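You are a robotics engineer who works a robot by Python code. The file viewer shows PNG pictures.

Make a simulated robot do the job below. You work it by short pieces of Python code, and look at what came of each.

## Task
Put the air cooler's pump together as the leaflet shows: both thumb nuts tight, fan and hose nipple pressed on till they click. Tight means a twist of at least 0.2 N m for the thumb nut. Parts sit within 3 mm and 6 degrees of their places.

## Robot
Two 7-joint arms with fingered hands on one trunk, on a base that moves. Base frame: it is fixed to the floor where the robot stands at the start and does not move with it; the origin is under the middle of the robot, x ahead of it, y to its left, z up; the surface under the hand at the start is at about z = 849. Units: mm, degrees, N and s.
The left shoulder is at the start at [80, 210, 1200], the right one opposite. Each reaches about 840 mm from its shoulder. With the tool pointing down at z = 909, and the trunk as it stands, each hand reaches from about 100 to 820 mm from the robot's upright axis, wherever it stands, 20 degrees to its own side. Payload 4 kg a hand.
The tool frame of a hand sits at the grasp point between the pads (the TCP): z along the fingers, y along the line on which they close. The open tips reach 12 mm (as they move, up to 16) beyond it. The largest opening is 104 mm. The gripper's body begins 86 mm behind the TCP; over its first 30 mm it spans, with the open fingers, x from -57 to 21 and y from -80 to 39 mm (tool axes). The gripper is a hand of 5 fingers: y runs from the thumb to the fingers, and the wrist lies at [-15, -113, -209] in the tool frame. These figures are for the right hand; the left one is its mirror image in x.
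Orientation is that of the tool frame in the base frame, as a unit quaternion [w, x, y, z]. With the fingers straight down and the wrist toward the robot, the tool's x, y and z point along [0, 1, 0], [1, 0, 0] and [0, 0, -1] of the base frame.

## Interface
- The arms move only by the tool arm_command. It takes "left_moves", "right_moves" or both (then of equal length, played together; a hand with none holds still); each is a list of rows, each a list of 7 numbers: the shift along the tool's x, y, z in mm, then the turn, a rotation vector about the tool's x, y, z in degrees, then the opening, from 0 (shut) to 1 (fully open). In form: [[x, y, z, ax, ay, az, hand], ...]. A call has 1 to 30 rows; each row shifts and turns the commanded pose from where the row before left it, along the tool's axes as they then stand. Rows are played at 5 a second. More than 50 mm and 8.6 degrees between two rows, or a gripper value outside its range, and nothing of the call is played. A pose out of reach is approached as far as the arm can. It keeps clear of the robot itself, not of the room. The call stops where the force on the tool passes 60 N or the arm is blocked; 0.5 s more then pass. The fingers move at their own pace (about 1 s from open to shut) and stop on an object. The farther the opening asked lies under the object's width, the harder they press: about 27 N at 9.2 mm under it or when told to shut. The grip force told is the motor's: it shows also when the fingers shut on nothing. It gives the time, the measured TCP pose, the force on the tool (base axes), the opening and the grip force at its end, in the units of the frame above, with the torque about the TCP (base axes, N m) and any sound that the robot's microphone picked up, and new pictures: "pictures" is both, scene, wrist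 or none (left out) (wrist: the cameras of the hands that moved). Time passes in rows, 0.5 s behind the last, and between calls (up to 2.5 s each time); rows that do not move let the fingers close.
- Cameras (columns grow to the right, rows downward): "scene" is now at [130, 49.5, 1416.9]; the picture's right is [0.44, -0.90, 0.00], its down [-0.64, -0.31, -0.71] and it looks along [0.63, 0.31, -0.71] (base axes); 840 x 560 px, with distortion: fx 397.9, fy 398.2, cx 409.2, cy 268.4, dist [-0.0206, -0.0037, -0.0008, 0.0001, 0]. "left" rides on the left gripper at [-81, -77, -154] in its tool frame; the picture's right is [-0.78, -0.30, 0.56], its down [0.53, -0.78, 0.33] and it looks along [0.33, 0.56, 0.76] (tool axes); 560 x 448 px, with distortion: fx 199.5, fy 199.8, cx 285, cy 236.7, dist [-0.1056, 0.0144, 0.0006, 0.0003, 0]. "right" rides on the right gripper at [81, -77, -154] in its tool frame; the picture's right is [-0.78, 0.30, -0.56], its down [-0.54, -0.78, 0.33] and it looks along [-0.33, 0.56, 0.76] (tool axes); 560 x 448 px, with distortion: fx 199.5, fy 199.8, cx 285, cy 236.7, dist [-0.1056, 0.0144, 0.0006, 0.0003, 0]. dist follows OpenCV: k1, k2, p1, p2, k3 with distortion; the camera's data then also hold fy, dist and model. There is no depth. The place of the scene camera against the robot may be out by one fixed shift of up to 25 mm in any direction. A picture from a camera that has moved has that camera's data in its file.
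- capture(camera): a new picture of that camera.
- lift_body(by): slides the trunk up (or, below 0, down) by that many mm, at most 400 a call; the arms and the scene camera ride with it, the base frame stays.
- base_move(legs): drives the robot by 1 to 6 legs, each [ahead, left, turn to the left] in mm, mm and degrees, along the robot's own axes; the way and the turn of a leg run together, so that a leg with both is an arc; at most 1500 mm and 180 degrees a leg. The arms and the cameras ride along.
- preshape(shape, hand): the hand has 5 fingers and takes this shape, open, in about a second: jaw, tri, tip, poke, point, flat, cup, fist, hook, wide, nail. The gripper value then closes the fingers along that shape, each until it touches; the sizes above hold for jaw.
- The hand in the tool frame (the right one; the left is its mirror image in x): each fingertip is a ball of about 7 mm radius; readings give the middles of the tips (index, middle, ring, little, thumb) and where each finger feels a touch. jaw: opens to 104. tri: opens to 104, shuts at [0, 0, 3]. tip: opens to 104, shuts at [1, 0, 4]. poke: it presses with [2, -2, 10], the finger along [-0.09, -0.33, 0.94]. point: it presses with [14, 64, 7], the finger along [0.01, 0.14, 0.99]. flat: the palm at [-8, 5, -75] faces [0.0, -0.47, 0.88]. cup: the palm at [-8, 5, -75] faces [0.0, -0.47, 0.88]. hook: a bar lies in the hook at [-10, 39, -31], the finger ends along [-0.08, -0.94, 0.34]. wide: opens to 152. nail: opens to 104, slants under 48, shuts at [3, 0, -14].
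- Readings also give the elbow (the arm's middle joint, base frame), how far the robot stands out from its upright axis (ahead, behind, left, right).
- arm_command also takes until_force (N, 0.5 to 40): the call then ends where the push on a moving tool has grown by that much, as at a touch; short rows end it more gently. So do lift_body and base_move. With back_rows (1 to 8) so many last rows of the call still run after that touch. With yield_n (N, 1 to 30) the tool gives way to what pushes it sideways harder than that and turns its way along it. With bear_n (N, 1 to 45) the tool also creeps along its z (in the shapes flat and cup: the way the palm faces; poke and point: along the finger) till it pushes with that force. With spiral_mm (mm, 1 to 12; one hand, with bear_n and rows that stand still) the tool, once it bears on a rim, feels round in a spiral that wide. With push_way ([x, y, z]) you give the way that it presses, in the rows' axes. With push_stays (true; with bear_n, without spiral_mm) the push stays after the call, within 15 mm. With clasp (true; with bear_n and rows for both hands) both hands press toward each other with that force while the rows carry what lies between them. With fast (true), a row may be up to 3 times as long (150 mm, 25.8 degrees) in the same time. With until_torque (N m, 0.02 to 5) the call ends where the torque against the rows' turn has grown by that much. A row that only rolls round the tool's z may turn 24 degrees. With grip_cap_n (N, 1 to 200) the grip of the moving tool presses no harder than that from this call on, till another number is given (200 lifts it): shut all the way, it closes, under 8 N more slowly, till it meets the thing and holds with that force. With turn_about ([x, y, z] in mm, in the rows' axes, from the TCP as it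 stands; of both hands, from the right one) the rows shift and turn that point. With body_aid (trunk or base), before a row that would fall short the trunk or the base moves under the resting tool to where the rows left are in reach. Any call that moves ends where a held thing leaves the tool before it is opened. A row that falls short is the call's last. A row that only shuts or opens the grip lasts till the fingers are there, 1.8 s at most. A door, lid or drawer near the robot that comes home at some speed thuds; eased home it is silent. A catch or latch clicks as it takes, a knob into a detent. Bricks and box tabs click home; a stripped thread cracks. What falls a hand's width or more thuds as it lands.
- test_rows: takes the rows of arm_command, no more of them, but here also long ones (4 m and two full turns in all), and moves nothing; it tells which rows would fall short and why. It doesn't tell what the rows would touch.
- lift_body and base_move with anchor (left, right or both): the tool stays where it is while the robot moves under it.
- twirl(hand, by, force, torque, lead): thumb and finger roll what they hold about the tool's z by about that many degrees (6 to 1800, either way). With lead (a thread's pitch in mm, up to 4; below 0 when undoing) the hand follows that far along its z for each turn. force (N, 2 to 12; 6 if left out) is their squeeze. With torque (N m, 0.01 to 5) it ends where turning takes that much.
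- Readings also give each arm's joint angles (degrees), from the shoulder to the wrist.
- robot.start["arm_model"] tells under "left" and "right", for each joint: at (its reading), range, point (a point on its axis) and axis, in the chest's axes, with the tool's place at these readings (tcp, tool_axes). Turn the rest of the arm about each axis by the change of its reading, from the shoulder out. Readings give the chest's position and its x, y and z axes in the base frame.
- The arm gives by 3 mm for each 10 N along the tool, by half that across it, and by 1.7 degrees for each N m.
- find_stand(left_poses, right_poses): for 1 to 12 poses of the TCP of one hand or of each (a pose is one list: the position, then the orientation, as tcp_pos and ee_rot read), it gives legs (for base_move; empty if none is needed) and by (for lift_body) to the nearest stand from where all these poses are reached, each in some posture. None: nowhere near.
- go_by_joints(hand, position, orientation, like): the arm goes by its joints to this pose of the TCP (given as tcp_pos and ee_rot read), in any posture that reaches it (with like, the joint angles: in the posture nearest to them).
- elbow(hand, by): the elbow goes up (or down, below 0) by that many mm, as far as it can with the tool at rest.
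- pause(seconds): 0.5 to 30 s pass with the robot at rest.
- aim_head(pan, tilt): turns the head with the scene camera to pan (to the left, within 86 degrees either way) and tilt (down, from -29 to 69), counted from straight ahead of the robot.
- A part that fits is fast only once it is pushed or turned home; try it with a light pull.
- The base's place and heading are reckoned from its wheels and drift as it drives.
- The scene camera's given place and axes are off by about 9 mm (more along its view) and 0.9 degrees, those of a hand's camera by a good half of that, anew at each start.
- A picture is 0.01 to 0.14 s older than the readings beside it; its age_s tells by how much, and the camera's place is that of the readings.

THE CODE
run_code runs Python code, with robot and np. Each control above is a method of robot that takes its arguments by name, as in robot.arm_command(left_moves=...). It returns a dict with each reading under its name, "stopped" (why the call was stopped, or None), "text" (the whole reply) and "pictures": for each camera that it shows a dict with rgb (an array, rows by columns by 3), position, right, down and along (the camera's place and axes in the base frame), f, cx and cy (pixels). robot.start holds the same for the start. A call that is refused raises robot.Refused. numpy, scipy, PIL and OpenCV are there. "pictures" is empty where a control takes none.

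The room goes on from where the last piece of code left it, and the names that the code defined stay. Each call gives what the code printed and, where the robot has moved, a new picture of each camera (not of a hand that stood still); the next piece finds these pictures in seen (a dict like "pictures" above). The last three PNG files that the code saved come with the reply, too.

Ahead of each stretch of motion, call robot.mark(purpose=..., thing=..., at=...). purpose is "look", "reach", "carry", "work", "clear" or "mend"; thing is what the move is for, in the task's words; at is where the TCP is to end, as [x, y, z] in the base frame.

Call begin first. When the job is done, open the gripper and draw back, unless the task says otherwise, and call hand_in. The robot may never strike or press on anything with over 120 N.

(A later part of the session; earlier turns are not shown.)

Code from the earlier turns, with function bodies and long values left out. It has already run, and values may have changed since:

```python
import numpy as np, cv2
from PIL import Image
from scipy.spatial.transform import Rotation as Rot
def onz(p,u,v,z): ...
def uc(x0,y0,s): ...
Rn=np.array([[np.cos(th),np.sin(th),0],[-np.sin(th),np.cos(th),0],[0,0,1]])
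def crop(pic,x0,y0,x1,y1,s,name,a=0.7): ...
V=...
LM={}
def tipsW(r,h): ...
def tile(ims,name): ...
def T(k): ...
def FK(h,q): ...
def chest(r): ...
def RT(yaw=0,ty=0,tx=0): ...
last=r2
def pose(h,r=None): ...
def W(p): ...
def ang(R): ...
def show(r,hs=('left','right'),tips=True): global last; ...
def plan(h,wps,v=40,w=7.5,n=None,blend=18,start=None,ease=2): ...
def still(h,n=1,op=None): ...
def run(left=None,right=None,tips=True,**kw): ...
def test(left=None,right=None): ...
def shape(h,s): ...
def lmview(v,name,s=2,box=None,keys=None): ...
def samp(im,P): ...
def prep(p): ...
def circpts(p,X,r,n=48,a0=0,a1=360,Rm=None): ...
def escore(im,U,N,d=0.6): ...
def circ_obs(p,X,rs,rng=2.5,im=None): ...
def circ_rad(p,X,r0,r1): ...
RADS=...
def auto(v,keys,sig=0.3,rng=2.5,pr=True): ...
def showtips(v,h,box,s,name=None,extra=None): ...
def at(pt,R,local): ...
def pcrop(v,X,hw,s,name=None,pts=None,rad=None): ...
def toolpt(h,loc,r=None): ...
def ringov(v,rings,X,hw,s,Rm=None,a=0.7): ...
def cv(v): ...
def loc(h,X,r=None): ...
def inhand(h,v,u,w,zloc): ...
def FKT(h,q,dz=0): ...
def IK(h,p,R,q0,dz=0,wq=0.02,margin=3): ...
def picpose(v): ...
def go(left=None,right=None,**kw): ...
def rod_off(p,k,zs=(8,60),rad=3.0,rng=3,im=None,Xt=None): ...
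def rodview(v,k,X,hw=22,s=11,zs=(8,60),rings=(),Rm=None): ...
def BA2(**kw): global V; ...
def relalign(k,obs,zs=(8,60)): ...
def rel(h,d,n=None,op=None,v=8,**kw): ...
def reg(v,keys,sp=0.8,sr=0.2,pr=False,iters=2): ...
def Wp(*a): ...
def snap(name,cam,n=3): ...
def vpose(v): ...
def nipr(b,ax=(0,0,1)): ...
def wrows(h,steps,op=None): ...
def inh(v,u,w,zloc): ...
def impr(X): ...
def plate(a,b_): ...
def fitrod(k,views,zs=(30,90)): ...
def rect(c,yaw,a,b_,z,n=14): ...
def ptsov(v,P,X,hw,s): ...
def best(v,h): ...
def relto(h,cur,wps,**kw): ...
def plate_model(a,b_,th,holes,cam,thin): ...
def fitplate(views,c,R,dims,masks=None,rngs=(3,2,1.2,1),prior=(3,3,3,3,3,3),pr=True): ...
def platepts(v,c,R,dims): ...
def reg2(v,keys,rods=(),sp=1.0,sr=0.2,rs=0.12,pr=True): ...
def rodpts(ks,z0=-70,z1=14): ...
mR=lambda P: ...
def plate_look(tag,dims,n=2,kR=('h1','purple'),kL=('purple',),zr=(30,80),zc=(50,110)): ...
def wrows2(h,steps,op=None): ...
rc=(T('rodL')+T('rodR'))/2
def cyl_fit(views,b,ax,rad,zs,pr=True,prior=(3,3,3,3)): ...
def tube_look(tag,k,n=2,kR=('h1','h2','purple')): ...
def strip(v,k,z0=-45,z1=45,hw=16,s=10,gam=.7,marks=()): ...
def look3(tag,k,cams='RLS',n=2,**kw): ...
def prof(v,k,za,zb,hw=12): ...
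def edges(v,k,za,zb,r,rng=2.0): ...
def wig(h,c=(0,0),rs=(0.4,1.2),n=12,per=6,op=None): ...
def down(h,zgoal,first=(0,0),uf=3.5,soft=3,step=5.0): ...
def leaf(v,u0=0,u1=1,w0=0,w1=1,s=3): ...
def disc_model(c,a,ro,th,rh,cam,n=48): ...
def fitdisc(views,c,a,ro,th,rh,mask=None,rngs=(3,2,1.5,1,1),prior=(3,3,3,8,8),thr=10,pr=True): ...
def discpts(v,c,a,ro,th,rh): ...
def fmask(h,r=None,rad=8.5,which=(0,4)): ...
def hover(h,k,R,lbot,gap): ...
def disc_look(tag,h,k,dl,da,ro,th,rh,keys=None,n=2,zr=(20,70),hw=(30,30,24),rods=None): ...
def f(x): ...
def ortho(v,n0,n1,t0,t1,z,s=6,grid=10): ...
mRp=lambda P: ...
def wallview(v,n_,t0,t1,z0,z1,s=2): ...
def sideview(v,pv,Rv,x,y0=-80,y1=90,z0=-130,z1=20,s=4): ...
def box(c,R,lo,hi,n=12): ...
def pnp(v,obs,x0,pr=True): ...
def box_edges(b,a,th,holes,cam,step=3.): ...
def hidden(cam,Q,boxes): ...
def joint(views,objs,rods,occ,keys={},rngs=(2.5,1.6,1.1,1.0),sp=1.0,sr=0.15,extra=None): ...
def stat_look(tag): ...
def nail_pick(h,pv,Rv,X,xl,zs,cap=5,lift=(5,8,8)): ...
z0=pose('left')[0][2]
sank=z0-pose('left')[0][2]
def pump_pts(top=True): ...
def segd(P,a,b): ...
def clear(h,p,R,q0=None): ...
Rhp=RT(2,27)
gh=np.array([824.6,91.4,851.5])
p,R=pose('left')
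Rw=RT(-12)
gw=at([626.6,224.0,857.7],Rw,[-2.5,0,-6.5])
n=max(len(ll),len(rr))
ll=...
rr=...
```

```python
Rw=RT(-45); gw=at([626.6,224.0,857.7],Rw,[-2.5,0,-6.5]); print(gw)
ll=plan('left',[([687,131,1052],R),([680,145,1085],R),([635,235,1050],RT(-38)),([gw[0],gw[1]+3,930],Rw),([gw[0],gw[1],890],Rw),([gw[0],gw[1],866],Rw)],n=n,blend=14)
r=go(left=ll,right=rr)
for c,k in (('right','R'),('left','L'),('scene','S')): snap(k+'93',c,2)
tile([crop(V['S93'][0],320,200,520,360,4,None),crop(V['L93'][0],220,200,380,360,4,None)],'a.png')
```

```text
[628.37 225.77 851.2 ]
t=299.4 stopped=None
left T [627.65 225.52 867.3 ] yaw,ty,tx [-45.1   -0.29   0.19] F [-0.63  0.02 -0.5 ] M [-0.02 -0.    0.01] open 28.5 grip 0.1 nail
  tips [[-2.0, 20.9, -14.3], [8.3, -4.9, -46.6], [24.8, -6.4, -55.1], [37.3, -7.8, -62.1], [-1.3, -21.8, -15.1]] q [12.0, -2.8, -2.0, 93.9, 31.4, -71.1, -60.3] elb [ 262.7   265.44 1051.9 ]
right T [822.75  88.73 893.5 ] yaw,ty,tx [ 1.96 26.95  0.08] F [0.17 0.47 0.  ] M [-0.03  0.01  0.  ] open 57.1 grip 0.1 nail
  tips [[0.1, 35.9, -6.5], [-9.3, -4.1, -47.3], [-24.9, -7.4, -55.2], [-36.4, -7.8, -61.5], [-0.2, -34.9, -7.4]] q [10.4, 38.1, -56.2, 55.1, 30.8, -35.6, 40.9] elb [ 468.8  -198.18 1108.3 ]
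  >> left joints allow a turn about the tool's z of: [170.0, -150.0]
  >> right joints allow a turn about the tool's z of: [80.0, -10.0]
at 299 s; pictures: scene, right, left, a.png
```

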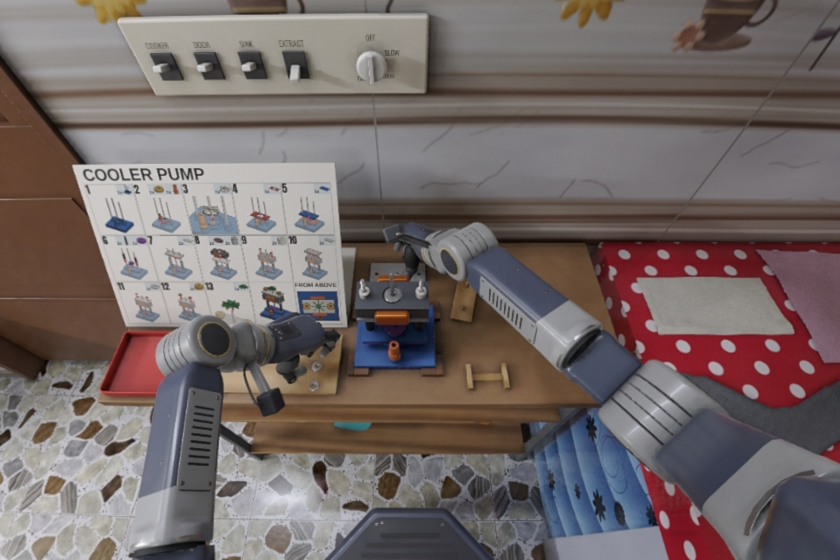

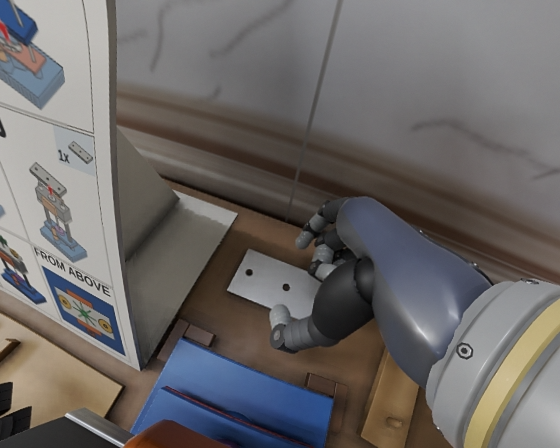

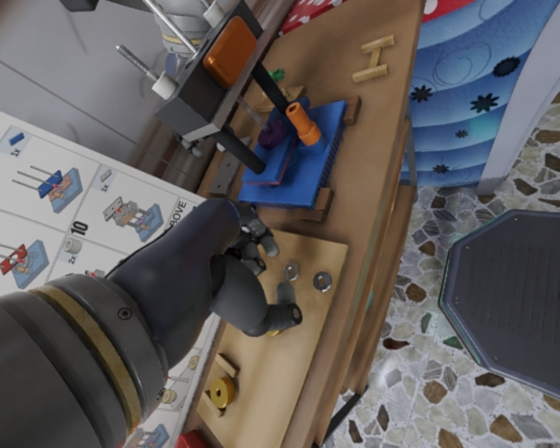

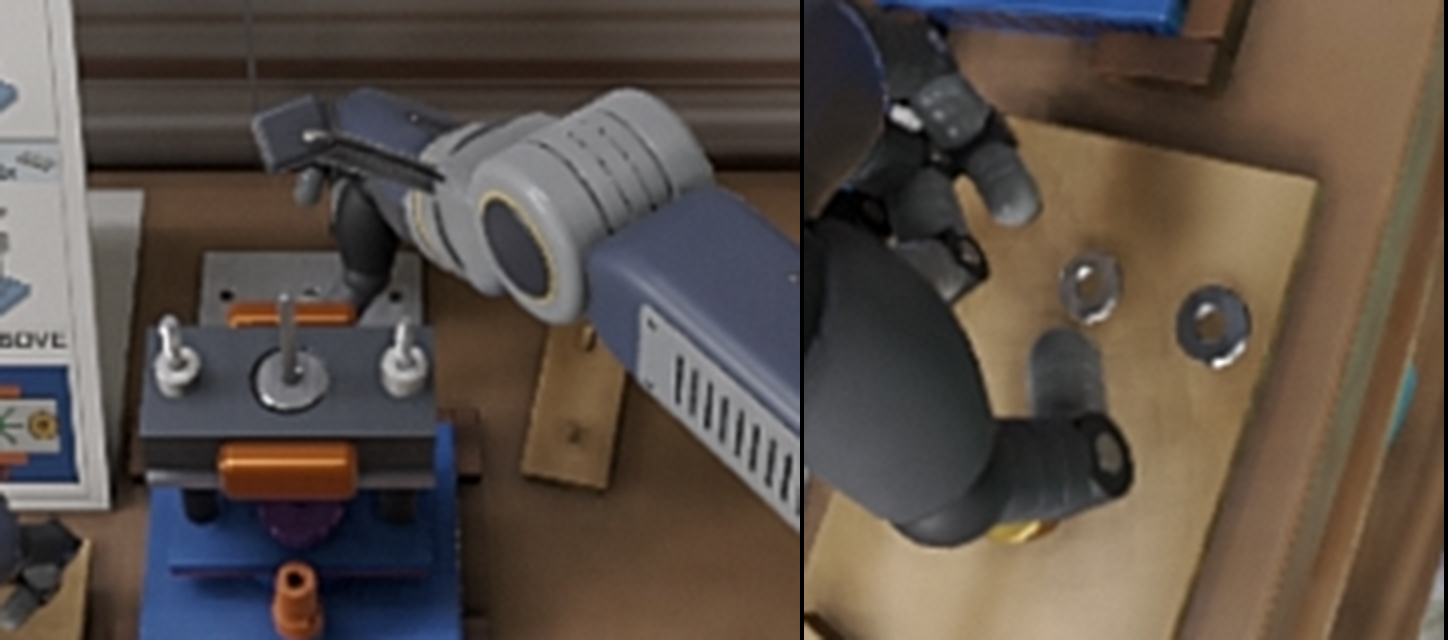

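```python
reg('R93',['h1','h2']); pv,Rv=vpose('R93'); print(pv,ang(Rv))
cur=.75*pv+.25*pose('right')[0]; d=np.array([824.7,91.0,862])-cur; print(d)
r=go(right=wrows('right',[(d[0]*.4,d[1]*.4,d[2]/6),(d[0]*.4,d[1]*.4,d[2]/6),(d[0]*.2,d[1]*.2,d[2]/6)]+[(0,0,d[2]/6)]*3),until_force=3,tips=False)
snap('R94','right',2); reg('R94',['h1','h2']); pv,Rv=vpose('R94'); print(pv,ang(Rv))
snap('S94','scene',2); snap('L94','left',1)
tile([crop(V['S94'][0],340,210,520,360,4,None),crop(V['R94'][0],210,200,370,360,4,None)],'a.png')
```

```text
R93 reg [-1.54  0.05 -0.18 -0.01  0.29  0.09] med 0.11 []
[821.54  89.55 891.98] [ 2.19 26.92  0.34]
[  2.85   1.66 -30.36]
t=301.1 stopped=None
right T [825.48  90.6  863.  ] yaw,ty,tx [ 1.96 26.95  0.08] F [ 0.62 -0.34  0.3 ] M [-0.02 -0.02  0.  ] open 57.1 grip 0.1 nail
  >> right joints allow a turn about the tool's z of: [70.0, -10.0]
R94 reg [-1.42  0.11  0.18  0.04  0.16  0.03] med 0.18 []
[823.89  91.72 862.28] [ 2.16 27.02  0.23]
at 301 s; pictures: scene, right, a.png
```

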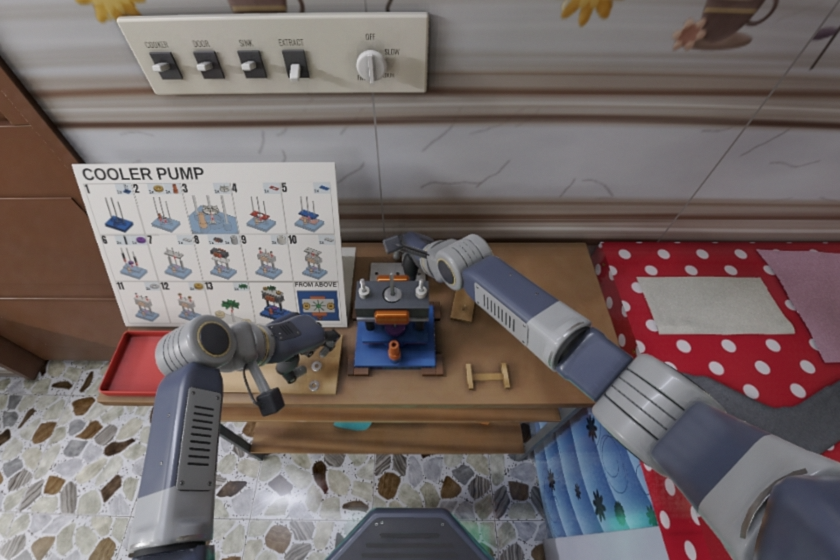

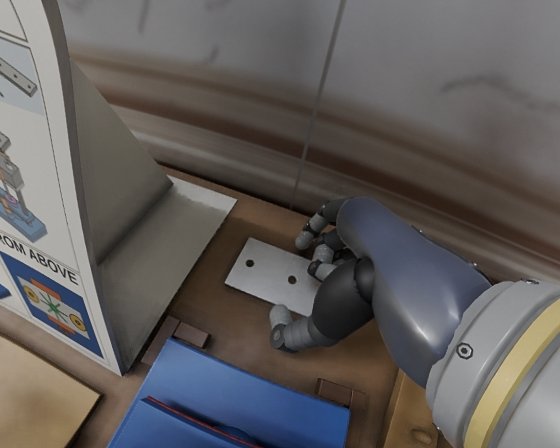

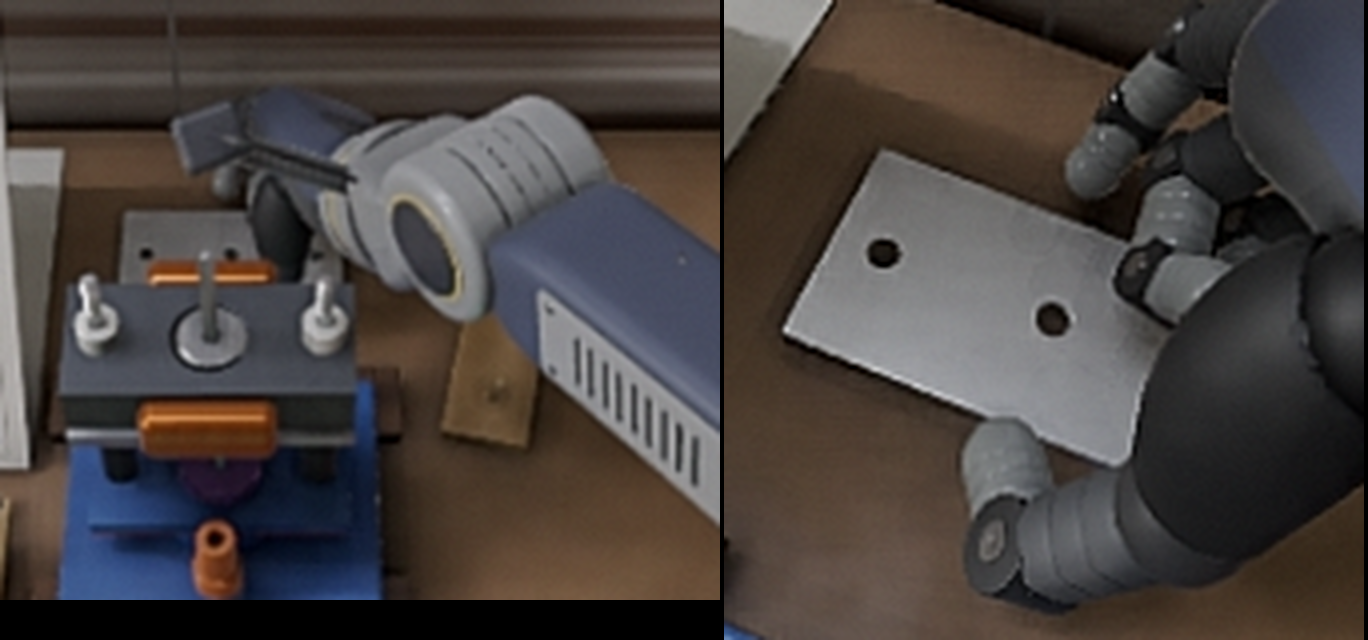

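```python
r=go(right=wrows('right',[(0.5,-0.5,-3),(0,0,-3),(0,0,-2),(0,0,-2),(0,0,-2),(0,0,-1.5)]),until_force=3.5)
pw=[float(x) for x in pose('right')[1].T@np.array([0,0,-1.])]
if r['stopped'] and pose('right')[0][2]<856:
    r=run(right=wrows('right',[(0,0,-1.8),(0,0,-1.2),(0,0,0)],50),bear_n=4,push_way=pw,grip_cap_n=9)
```

```text
t=302.9 stopped=stopped in row 6 (right hand): the force on the tool changed by as much as was asked; the commanded pose now lies on the row's line, as far along as the tool got
right T [826.38  89.3  853.4 ] yaw,ty,tx [ 1.96 26.95  0.08] F [-0.36 -0.4   0.9 ] M [-0.02  0.02  0.01] open 57.1 grip 0.0 nail
  tips [[0.1, 35.9, -6.5], [-9.3, -4.1, -47.3], [-24.9, -7.4, -55.2], [-36.4, -7.8, -61.5], [-0.2, -36.6, -7.9]] q [7.0, 39.2, -57.7, 45.4, 35.1, -27.7, 38.8] elb [ 476.31 -185.19 1111.  ]
  >> right_touch: [-, -, -, -, [-2.0, -35.1, 2.2]]
  >> right joints allow a turn about the tool's z of: [70.0, 0.0]
  >> stopped in row 6 (right hand): the force on the tool changed by as much as was asked; the commanded pose now lies on the row's line, as far along as the tool got
t=303.9 stopped=None
right T [826.18  89.91 849.4 ] yaw,ty,tx [ 1.96 26.95  0.08] F [0.7  0.17 2.7 ] M [-0.03 -0.03  0.  ] open 53.3 grip 9.2 nail
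  tips [[-0.3, 30.7, -10.4], [-9.4, -4.3, -55.5], [-25.1, -6.7, -61.8], [-36.2, -8.1, -68.3], [1.2, -33.9, -11.7]] q [6.8, 39.0, -57.7, 44.7, 35.4, -27.0, 38.4] elb [ 475.64 -189.   1109.3 ]
  >> right_touch: [[-0.2, 27.6, -9.1], -, -, -, [0.1, -26.5, -9.8]]
  >> right joints allow a turn about the tool's z of: [70.0, 0.0]
at 304 s; pictures: scene, right
```

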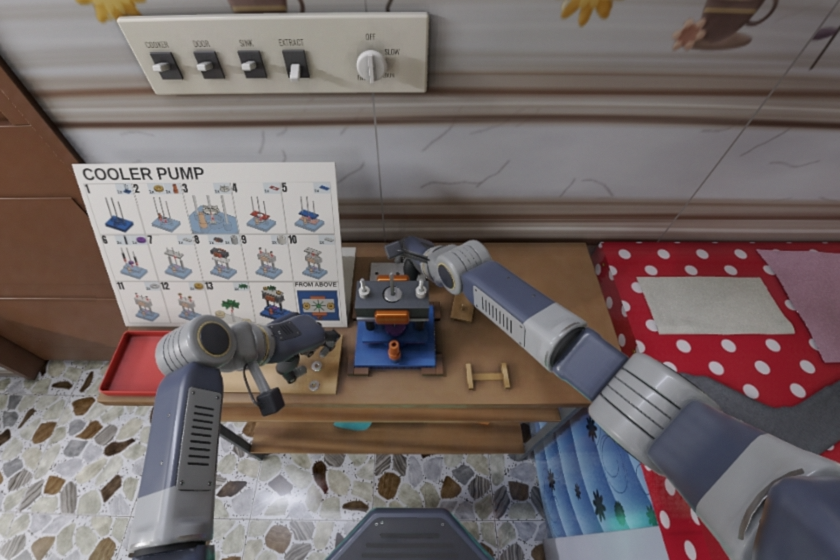

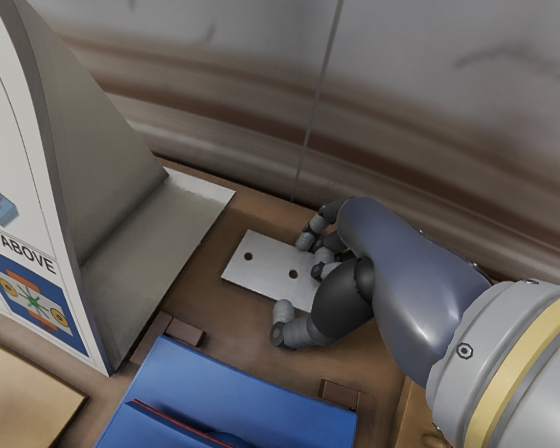

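```python
robot.mark(purpose='carry',thing='second grey plate onto the empty stand, for a safe grip',at=W([611,-67,866]))
r=go(right=wrows('right',[(0,0,2),(0,0,5),(0,0,8),(0,-2,10),(0,-3,10)],0),grip_cap_n=9)
snap('R95','right',2); pv,Rv=vpose('R95')
Image.fromarray(crop(V['R95'][0],200,190,360,350,6,None)).save('a.png')
```

```text
t=305.4 stopped=None
right T [826.55  84.32 883.2 ] yaw,ty,tx [ 1.96 26.95  0.08] F [-0.54 -0.01 -1.8 ] M [-0.05 -0.    0.  ] open 53.1 grip 9.3 nail
  tips [[1.0, 30.3, -9.7], [-8.2, -3.0, -58.6], [-24.5, -4.6, -66.6], [-36.6, -4.9, -69.6], [-0.6, -30.6, -11.3]] q [10.4, 38.7, -57.1, 52.8, 32.6, -33.7, 39.8] elb [ 472.33 -199.61 1106.1 ]
  >> right_touch: [[-4.4, 27.6, -4.5], -, -, -, [-3.9, -26.3, -3.2]]
  >> right joints allow a turn about the tool's z of: [80.0, -10.0]
at 305 s; pictures: scene, right, a.png
```

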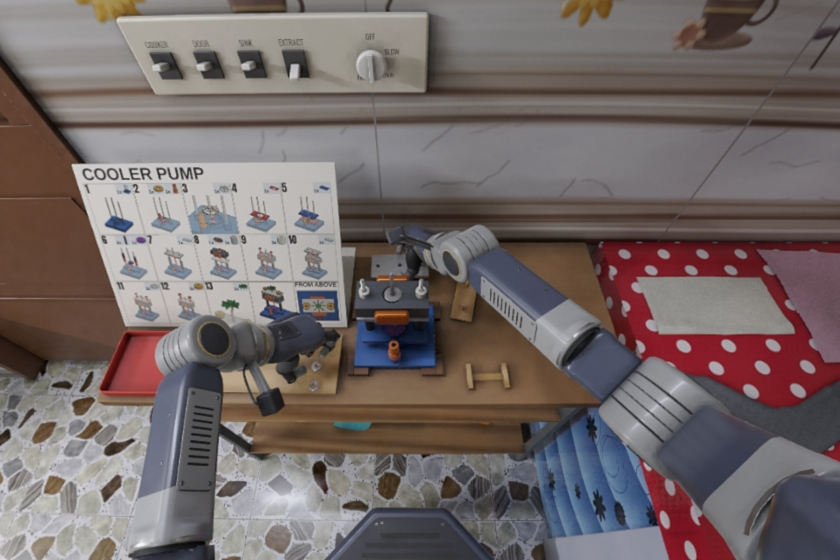

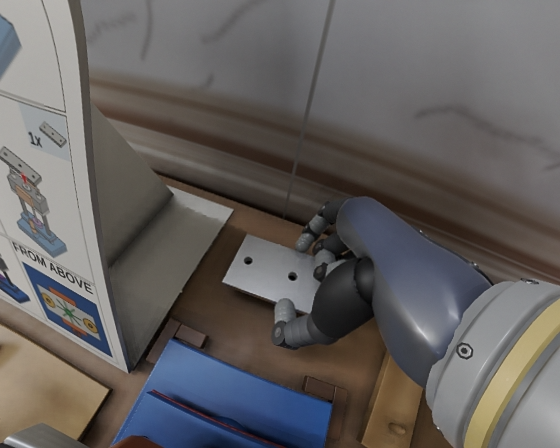

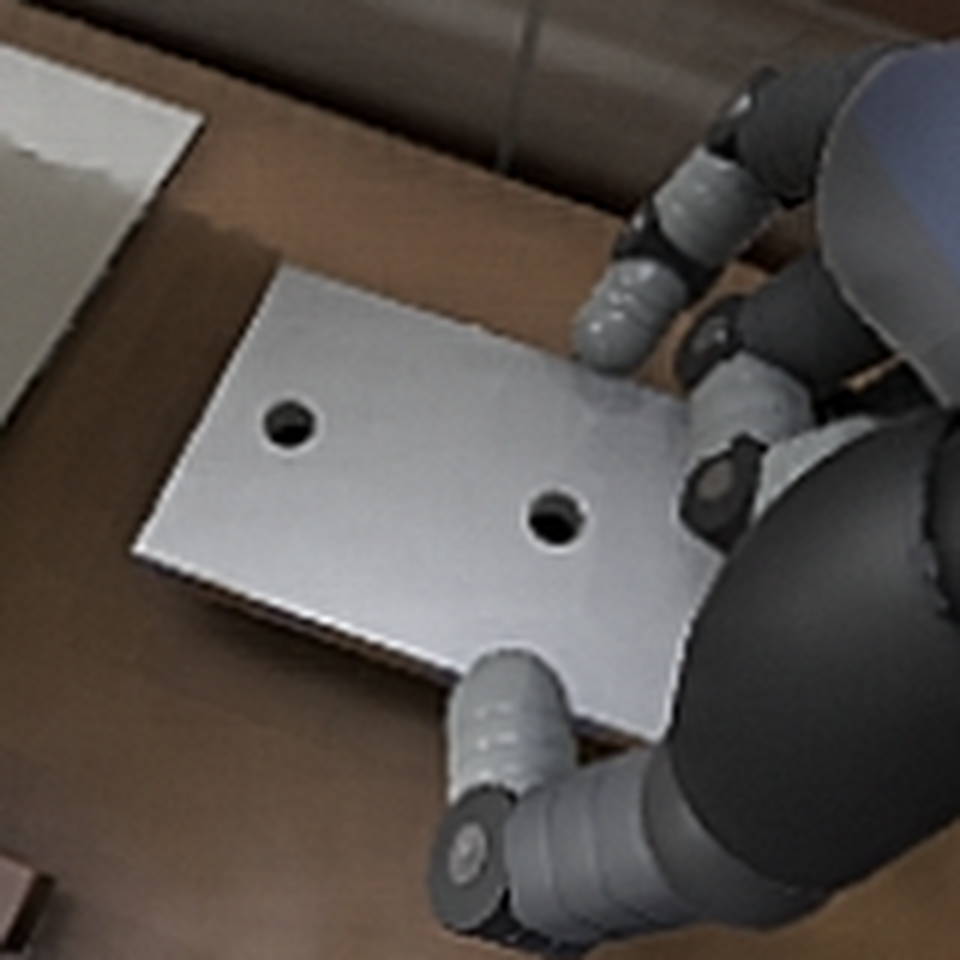

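```python
u=uc(200,190,6)
cl,Rl,Rw_=pnp('R95',{(26.5,56,0):(281,262),(-26.5,56,0):(133,549),(0,43,0):(290,423),(0,0,0):(556,517)},[825,80,888,0,0,0])
pv,Rv=vpose('R95'); off=Rv@cl; print(off)
Rs=RT(3,27); st=np.array([611,-72.4,880.])-np.r_[off[:2],0]; print(st)
rows=plan('right',[([824,60,902],Rhp),([815,-55,906],Rhp),([740,-95,906],Rs),([st[0]+6,st[1]-4,896],Rs),(st,Rs)],v=24,blend=20,ease=3)
test(right=rows); clear('right',np.array([815,-55,906.]),Rhp); clear('right',np.array([740,-95,906.]),Rs); clear('right',st-[0,0,15],Rs)
```

```text
R95 [828.47  80.63 885.9   -0.87  -0.95   1.81] res [ 0. -0.  0. -0. -0.  0.  0. -0.] in tool [-2.35  1.65 -4.85]
[ 1.82 -4.22  3.26]
[609.18 -68.18 880.  ]
19 rows: every row is in reach
right fingertips at the last pose, as now bent (base frame): [[624.0, 157.0, 889.0], [606.0, 115.0, 928.0], [612.0, 99.0, 927.0], [616.0, 87.0, 925.0], [568.0, 130.0, 889.0]]
ik err 0.0 [ 36.  34. -58.  65.  46. -44.  14.] elbow [ 418. -255. 1091.] wrist [ 706. -167. 1085.] | forearm 170 hand 135 camera 96 bracket 112
ik err 0.0 [ 49.  16. -49.  82.  40. -56.  -2.] elbow [ 333. -212. 1055.] wrist [ 633. -209. 1085.] | forearm 210 hand 162 camera 127 bracket 144
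ik err 0.0 [ 23. -15. -10.  98.  36. -55. -21.] elbow [ 209. -116. 1063.] wrist [ 502. -182. 1044.] | forearm 223 hand 155 camera 147 bracket 162
at 305 s; pictures: scene
```

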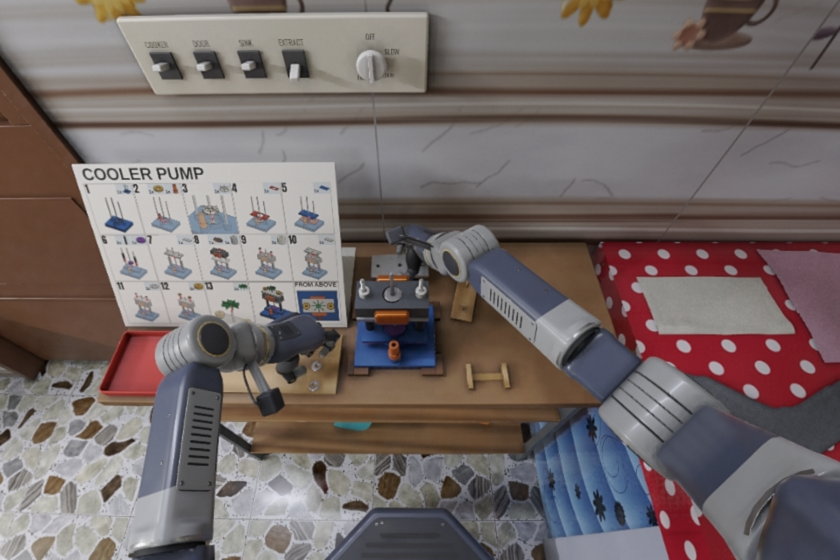

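```python
Rs=RT(1.3,27); st[2]=876
rows=plan('right',[([824,60,902],Rhp),([815,-55,906],Rhp),([740,-95,906],Rs),([st[0]+6,st[1]-4,894],Rs),(st,Rs)],v=24,blend=20,ease=3)
r=go(right=rows)
assert r.get('right_touch') and not r['stopped']
r=go(right=wrows('right',[(0,0,-4),(0,0,-3),(0,0,-2.5),(0,0,-2),(0,0,-1.5),(0,0,-1.5),(0,0,-1.5)]),until_force=3.5)
```

```text
t=309.7 stopped=None
right T [606.48 -67.66 874.6 ] yaw,ty,tx [ 1.32 27.05 -0.12] F [-0.01 -1.17 -1.7 ] M [ 0.   -0.02  0.03] open 52.5 grip 9.2 nail
  tips [[0.7, 30.2, -10.3], [-8.2, -3.0, -58.6], [-24.5, -4.6, -66.6], [-36.6, -4.9, -69.6], [0.7, -30.9, -12.0]] q [74.1, -25.9, -41.7, 99.9, 27.4, -65.3, -38.3] elb [ 244.27  -19.26 1086.2 ]
  >> right_touch: [[-4.2, 27.5, -4.0], -, -, -, [-3.8, -26.9, -2.9]]
  >> right joints allow a turn about the tool's z of: [100.0, -190.0]
t=311.5 stopped=stopped in row 7 (right hand): the force on the tool changed by as much as was asked; the commanded pose now lies on the row's line, as far along as the tool got
right T [608.93 -69.96 863.6 ] yaw,ty,tx [ 1.35 26.99 -0.03] F [-0.16 -0.15 -1.6 ] M [-0.01  0.01 -0.02] open 52.6 grip 9.1 nail
  tips [[0.7, 30.2, -10.3], [-8.2, -3.0, -58.6], [-24.5, -4.6, -66.6], [-36.6, -4.9, -69.6], [0.7, -30.9, -12.0]] q [73.8, -25.3, -41.2, 97.7, 28.3, -63.8, -39.5] elb [ 246.4   -16.11 1085.4 ]
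  >> right_touch: [[-4.0, 26.8, -2.9], -, -, -, [-4.4, -26.6, -3.8]]
  >> right joints allow a turn about the tool's z of: [100.0, -180.0]
  >> stopped in row 7 (right hand): the force on the tool changed by as much as was asked; the commanded pose now lies on the row's line, as far along as the tool got
at 312 s; pictures: scene, right
```

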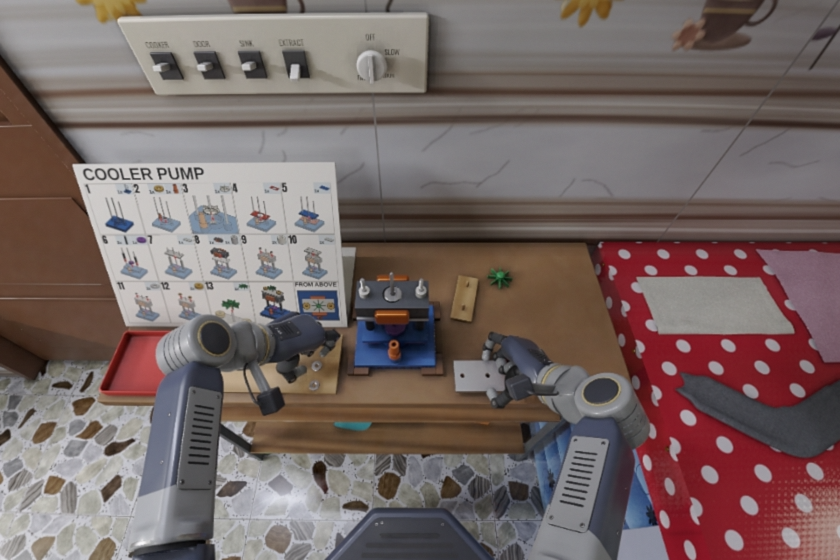

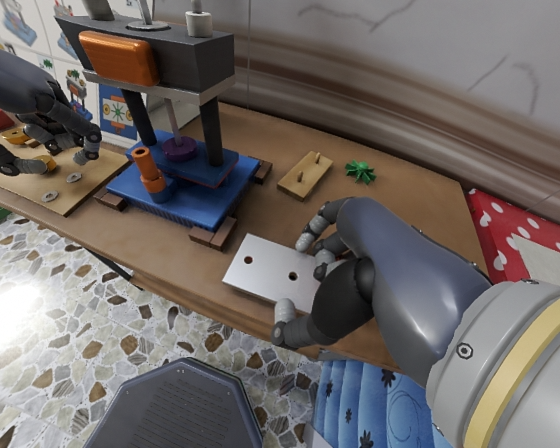

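```python
robot.mark(purpose='reach',thing='second grey plate, three-finger grip',at=W([611,-72,868]))
r=go(right=wrows('right',[(0,0,0.5)],64),tips=False)
rows=plan('right',[([609,-70,874],RT(1.3,24),72),([609.5,-72.5,887],RT(1.2,0),84)],v=14,w=8,blend=0,ease=1); print(len(rows))
r=go(right=rows,tips=False)
r=shape('right','tri')
snap('R96','right',3); snap('L96','left',3)
tile([crop(V['R96'][0],180,190,360,370,5,None),crop(V['L96'][0],260,235,350,325,7,None)],'a.png')
```

```text
t=312.8 stopped=None
right T [608.84 -69.93 863.9 ] yaw,ty,tx [ 1.32 27.05 -0.12] F [-0.3  -0.53  0.2 ] M [ 0.    0.   -0.01] open 64.0 grip 0.0 nail
  >> right joints allow a turn about the tool's z of: [100.0, -180.0]
5
t=314.7 stopped=None
right T [609.5  -71.88 888.  ] yaw,ty,tx [ 1.15  0.06 -0.09] F [ 0.64 -0.56 -0.5 ] M [-0.   -0.01  0.02] open 84.5 grip 0.1 nail
  >> right joints allow a turn about the tool's z of: [30.0, -230.0]
t=315.6 stopped=None
right T [609.46 -71.98 887.9 ] yaw,ty,tx [ 1.15  0.06 -0.09] F [0.68 0.39 0.2 ] M [ 0.    0.03 -0.02] open 95.7 grip 0.1 tri
  tips [[8.8, 56.8, 3.0], [-9.1, 52.2, 5.3], [-24.6, -6.8, -54.6], [-36.9, -8.2, -62.5], [-0.1, -59.0, 2.0]] q [69.9, -37.5, -51.8, 106.9, -11.6, -48.7, -29.0] elb [ 216.34   24.35 1121.  ]
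at 316 s; pictures: scene, right, a.png
```

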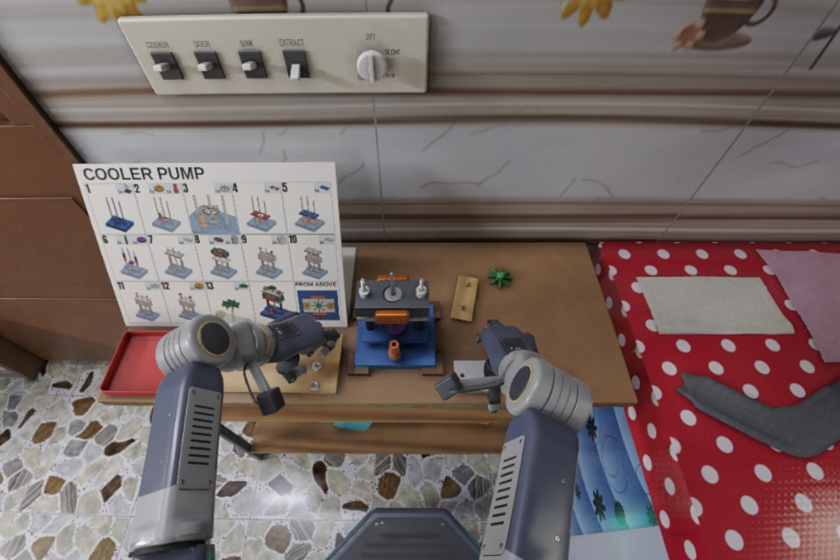

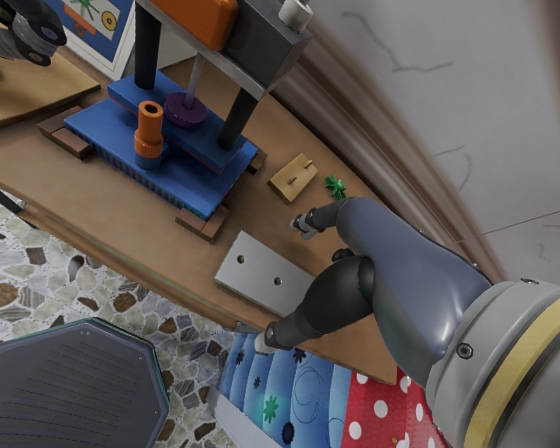

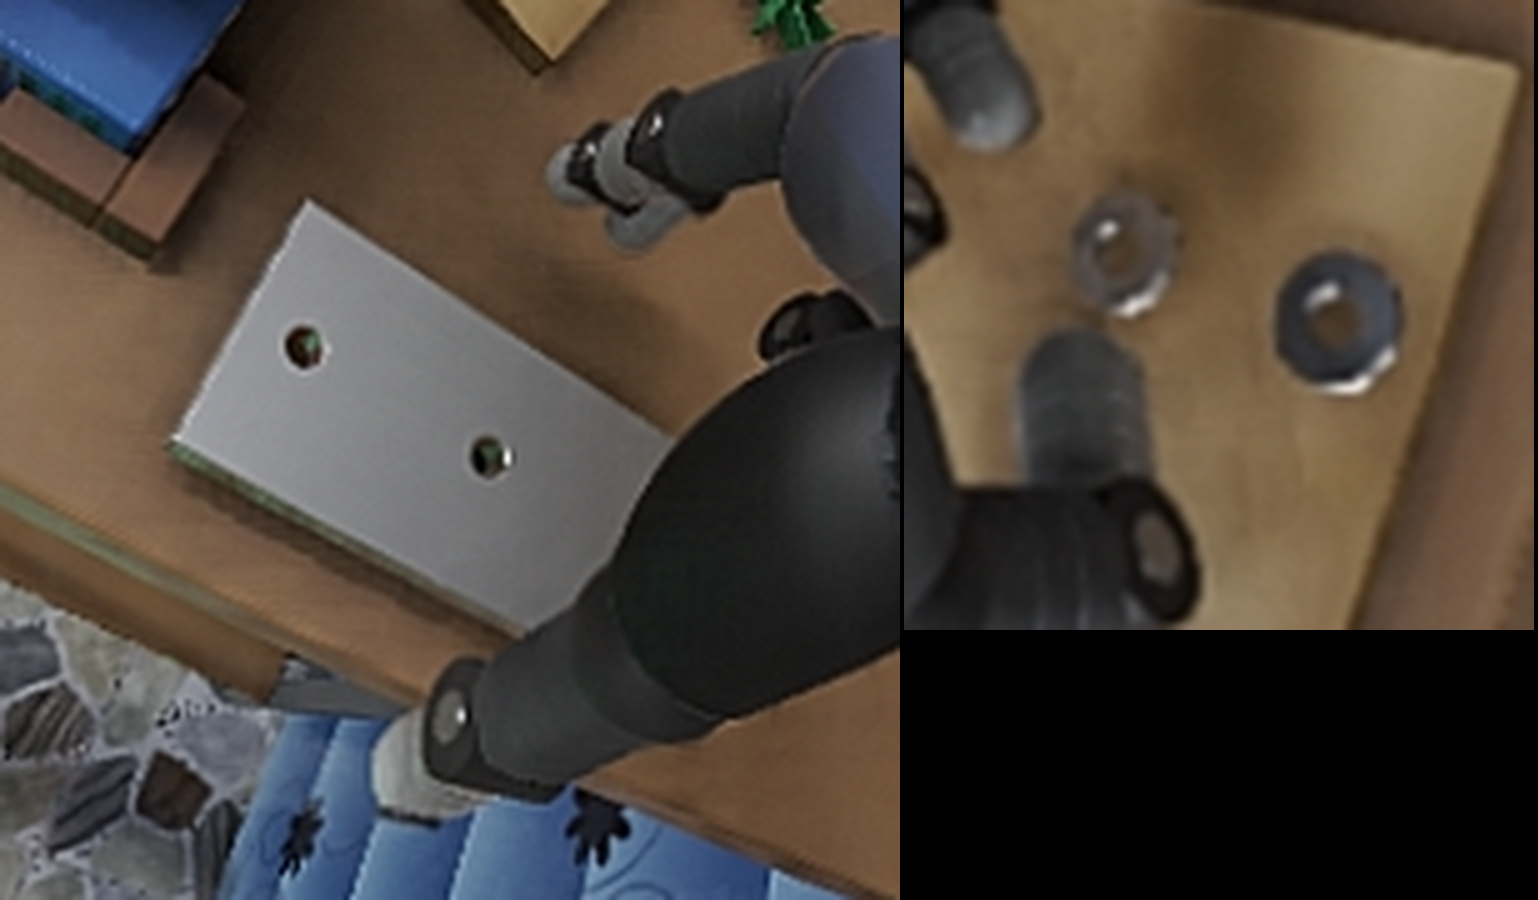

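```python
u=uc(180,190,5)
l_,Rl_,Rw_=pnp('R96',{(26.5,56,0):(308,198),(-26.5,56,0):(172,437),(0,43,0):(305,346),(0,0,0):(489,457)},[611,-72,868,0,0,1])
pv,Rv=vpose('R96'); d=Rv@(l_-[0.3,0.3,0.0]); dy=Rot.from_matrix(Rw_).as_rotvec(degrees=True)[2]-0.1-ang(Rv)[0]; print(d,dy)
rows=wrows2('right',[(d[0]*.5,d[1]*.5,d[2]*.4,0,0,dy/2)],80)+wrows2('right',[(d[0]*.5,d[1]*.5,d[2]*.4,0,0,dy/2),(0,0,d[2]*.2)],64)
Rh=RT(0.6); tgt=np.array([685.6,86.8,1071])
p0=pose('right')[0]+d
r2=plan('right',[(p0+[0,0,25],Rh),([622,-66,1035],Rh),([650,-20,1092],Rh),([tgt[0]-2,tgt[1]-8,1090],Rh),(tgt,Rh),(tgt-[0,0,50],Rh)],v=34,blend=14,start=(p0,pose('right')[1]))
print(robot.test_rows(right_moves=rows+r2)['text'])
```

```text
R96 [609.6  -72.07 868.39  -0.27  -0.92   0.24] res [ 0.   0.  -0.   0.   0.  -0.1 -0.   0. ] in tool [-1.38  0.15 18.37]
[ -0.08  -1.69 -18.37] -1.1043465424311025
every row is in reach
right fingertips at the last pose, as now bent (base frame): [[666.0, 348.0, 1018.0], [674.0, 332.0, 1017.0], [617.0, 295.0, 1076.0], [620.0, 283.0, 1083.0], [560.0, 301.0, 1019.0]]
at 316 s; pictures: scene
```

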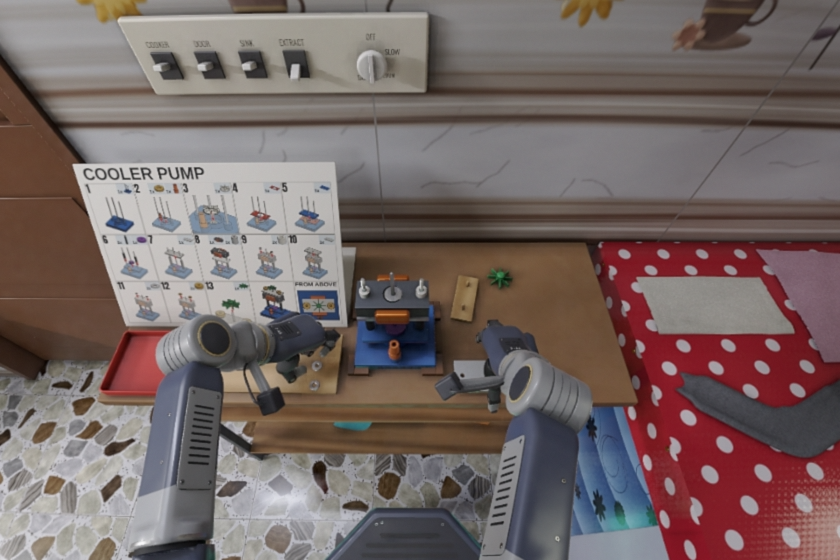

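```python
r=go(right=rows,tips=False)
r=run(right=still('right',1,0),grip_cap_n=12)
robot.mark(purpose='reach',thing='first steel washer',at=W(gw))
def find(v,k,z=None):
    p=cv(v); u_,off,sc=circ_obs(p,LM[k],RADS[k],4); X=onz(p,*u_,LM[k][2] if z is None else z); print(k,'at',Rn@X,'px off',off,'score %.1f'%sc); return Rn@X
snap('L97','left',2); pv,Rv=vpose('L97'); X=find('L97','w1',860.2); find('L97','w2',860.2); print(pv,Rv.T@(X-pv))
tile([ringov('L97',[(Rn.T@X,9),(Rn.T@X,3.7)],Rn.T@X,25,12)],'a.png')
```

```text
t=316.9 stopped=None
right T [609.09 -73.55 868.3 ] yaw,ty,tx [0.33 0.03 0.16] F [ 0.14 -0.48 -0.2 ] M [ 0.    0.   -0.01] open 64.4 grip 0.0 tri
  >> right joints allow a turn about the tool's z of: [30.0, -230.0]
t=318.2 stopped=None
right T [608.61 -73.69 868.  ] yaw,ty,tx [0.33 0.03 0.16] F [-0.94  0.35 -0.5 ] M [0.01 0.03 0.02] open 50.6 grip 12.5 tri
  tips [[8.3, 30.5, 4.6], [-9.8, 29.8, 4.6], [-24.7, -6.7, -55.7], [-36.9, -8.2, -62.5], [-0.4, -35.5, 2.9]] q [69.7, -36.5, -50.2, 103.4, -10.7, -45.4, -28.5] elb [ 220.1    21.56 1117.4 ]
  >> left_mean force: [-0.06, -0.18, -0.07]
  >> right_mean force: [0.1, 0.0, -0.01]
  >> right_touch: [[8.7, 24.2, 3.8], [-8.9, 24.4, 4.8], -, -, [0.2, -29.9, 3.2]]
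  >> right joints allow a turn about the tool's z of: [30.0, -230.0]
w1 at [627.49 222.94 860.2 ] px off [-0.47 -1.3 ] score 8.2
w2 at [593.83 220.74 860.2 ] px off [-1.27 -3.28] score 11.9
[628.5  225.59 865.83] [-2.55  1.19  5.64]
crop 265 246 12
at 318 s; pictures: scene, right, a.png
```

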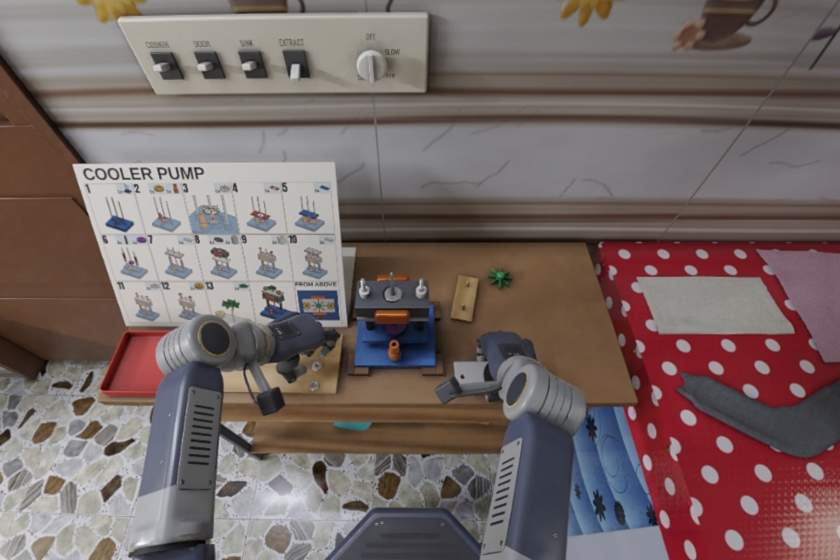

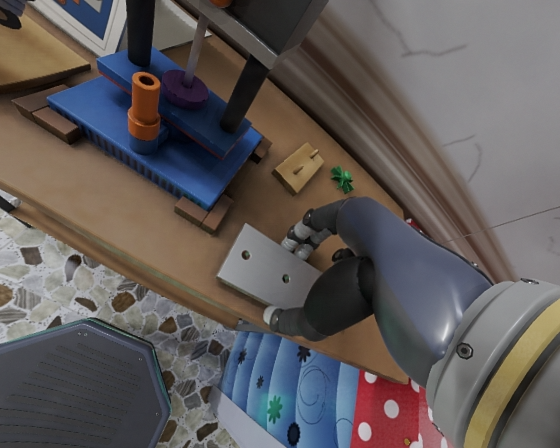

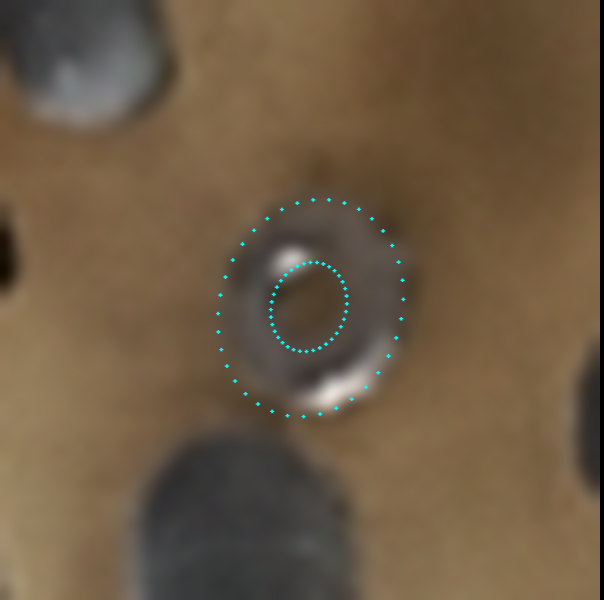

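```python
r=nail_pick('left',pv,Rv,X+Rv@[0,0.3,0],-2.5,857.0,cap=5)
snap('L98','left',3)
Image.fromarray(crop(V['L98'][0],245,230,325,310,10,None)).save('a.png')
```

```text
t=319.3 stopped=None
left T [629.95 224.24 855.7 ] yaw,ty,tx [-45.1   -0.29   0.19] F [ 0.16  0.15 -0.1 ] M [ 0.    0.   -0.01] open 28.5 grip 0.0 nail
  >> right_touch: [[8.9, 25.1, 3.6], [-9.1, 25.4, 3.3], -, -, [-0.1, -29.4, 3.2]]
  >> left joints allow a turn about the tool's z of: [160.0, -160.0]
t=320.4 stopped=None
left T [628.61 224.09 850.5 ] yaw,ty,tx [-45.1   -0.39   0.25] F [0.36 0.4  0.6 ] M [0.   0.   0.02] open 28.5 grip 0.1 nail
  >> left_mean force: [0.14, -0.01, -0.18]
  >> right_mean force: [-0.16, 0.04, 0.07]
  >> right_touch: [[9.1, 24.3, 3.7], [-9.2, 24.7, 4.2], -, -, [0.1, -29.4, 2.7]]
  >> left joints allow a turn about the tool's z of: [160.0, -160.0]
t=322.4 stopped=stopped in row 1 (left hand): the held thing left the tool; the commanded pose is now the measured one
left T [629.09 223.38 849.2 ] yaw,ty,tx [-45.2   -0.23   0.28] F [0.81 0.45 2.6 ] M [ 0.01 -0.01  0.01] open 0.3 grip 0.9 nail
  tips [[-4.0, 4.3, -13.8], [8.3, -4.9, -46.6], [24.8, -6.4, -55.1], [36.3, -7.4, -61.9], [-2.3, -8.9, -15.2]] q [11.7, -2.7, -2.2, 90.6, 31.9, -68.2, -61.6] elb [ 261.71  261.65 1049.6 ]
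  >> left_touch: [[-5.8, 4.6, -9.7], -, -, -, -]
  >> right_touch: [[8.8, 24.9, 4.2], [-8.5, 25.4, 3.3], -, -, [0.5, -28.9, 2.9]]
  >> left joints allow a turn about the tool's z of: [150.0, -220.0]
  >> stopped in row 1 (left hand): the held thing left the tool; the commanded pose is now the measured one
t=323.4 stopped=None
left T [628.6  224.63 870.3 ] yaw,ty,tx [-45.2   -0.23   0.28] F [-0.38 -1.03  0.2 ] M [ 0.01 -0.   -0.02] open 0.3 grip 5.4 nail
  tips [[-4.8, 2.6, -13.8], [7.7, -3.8, -56.1], [25.5, -6.7, -62.9], [36.1, -8.1, -67.7], [-3.3, -6.7, -14.6]] q [11.7, -2.4, -2.1, 94.3, 31.1, -71.6, -59.5] elb [ 263.93  263.6  1051.7 ]
  >> right_touch: [[9.1, 24.7, 3.8], [-8.4, 25.1, 3.7], -, -, [-0.6, -28.7, 2.6]]
  >> left joints allow a turn about the tool's z of: [170.0, -150.0]
at 323 s; pictures: scene, right, left, a.png
```

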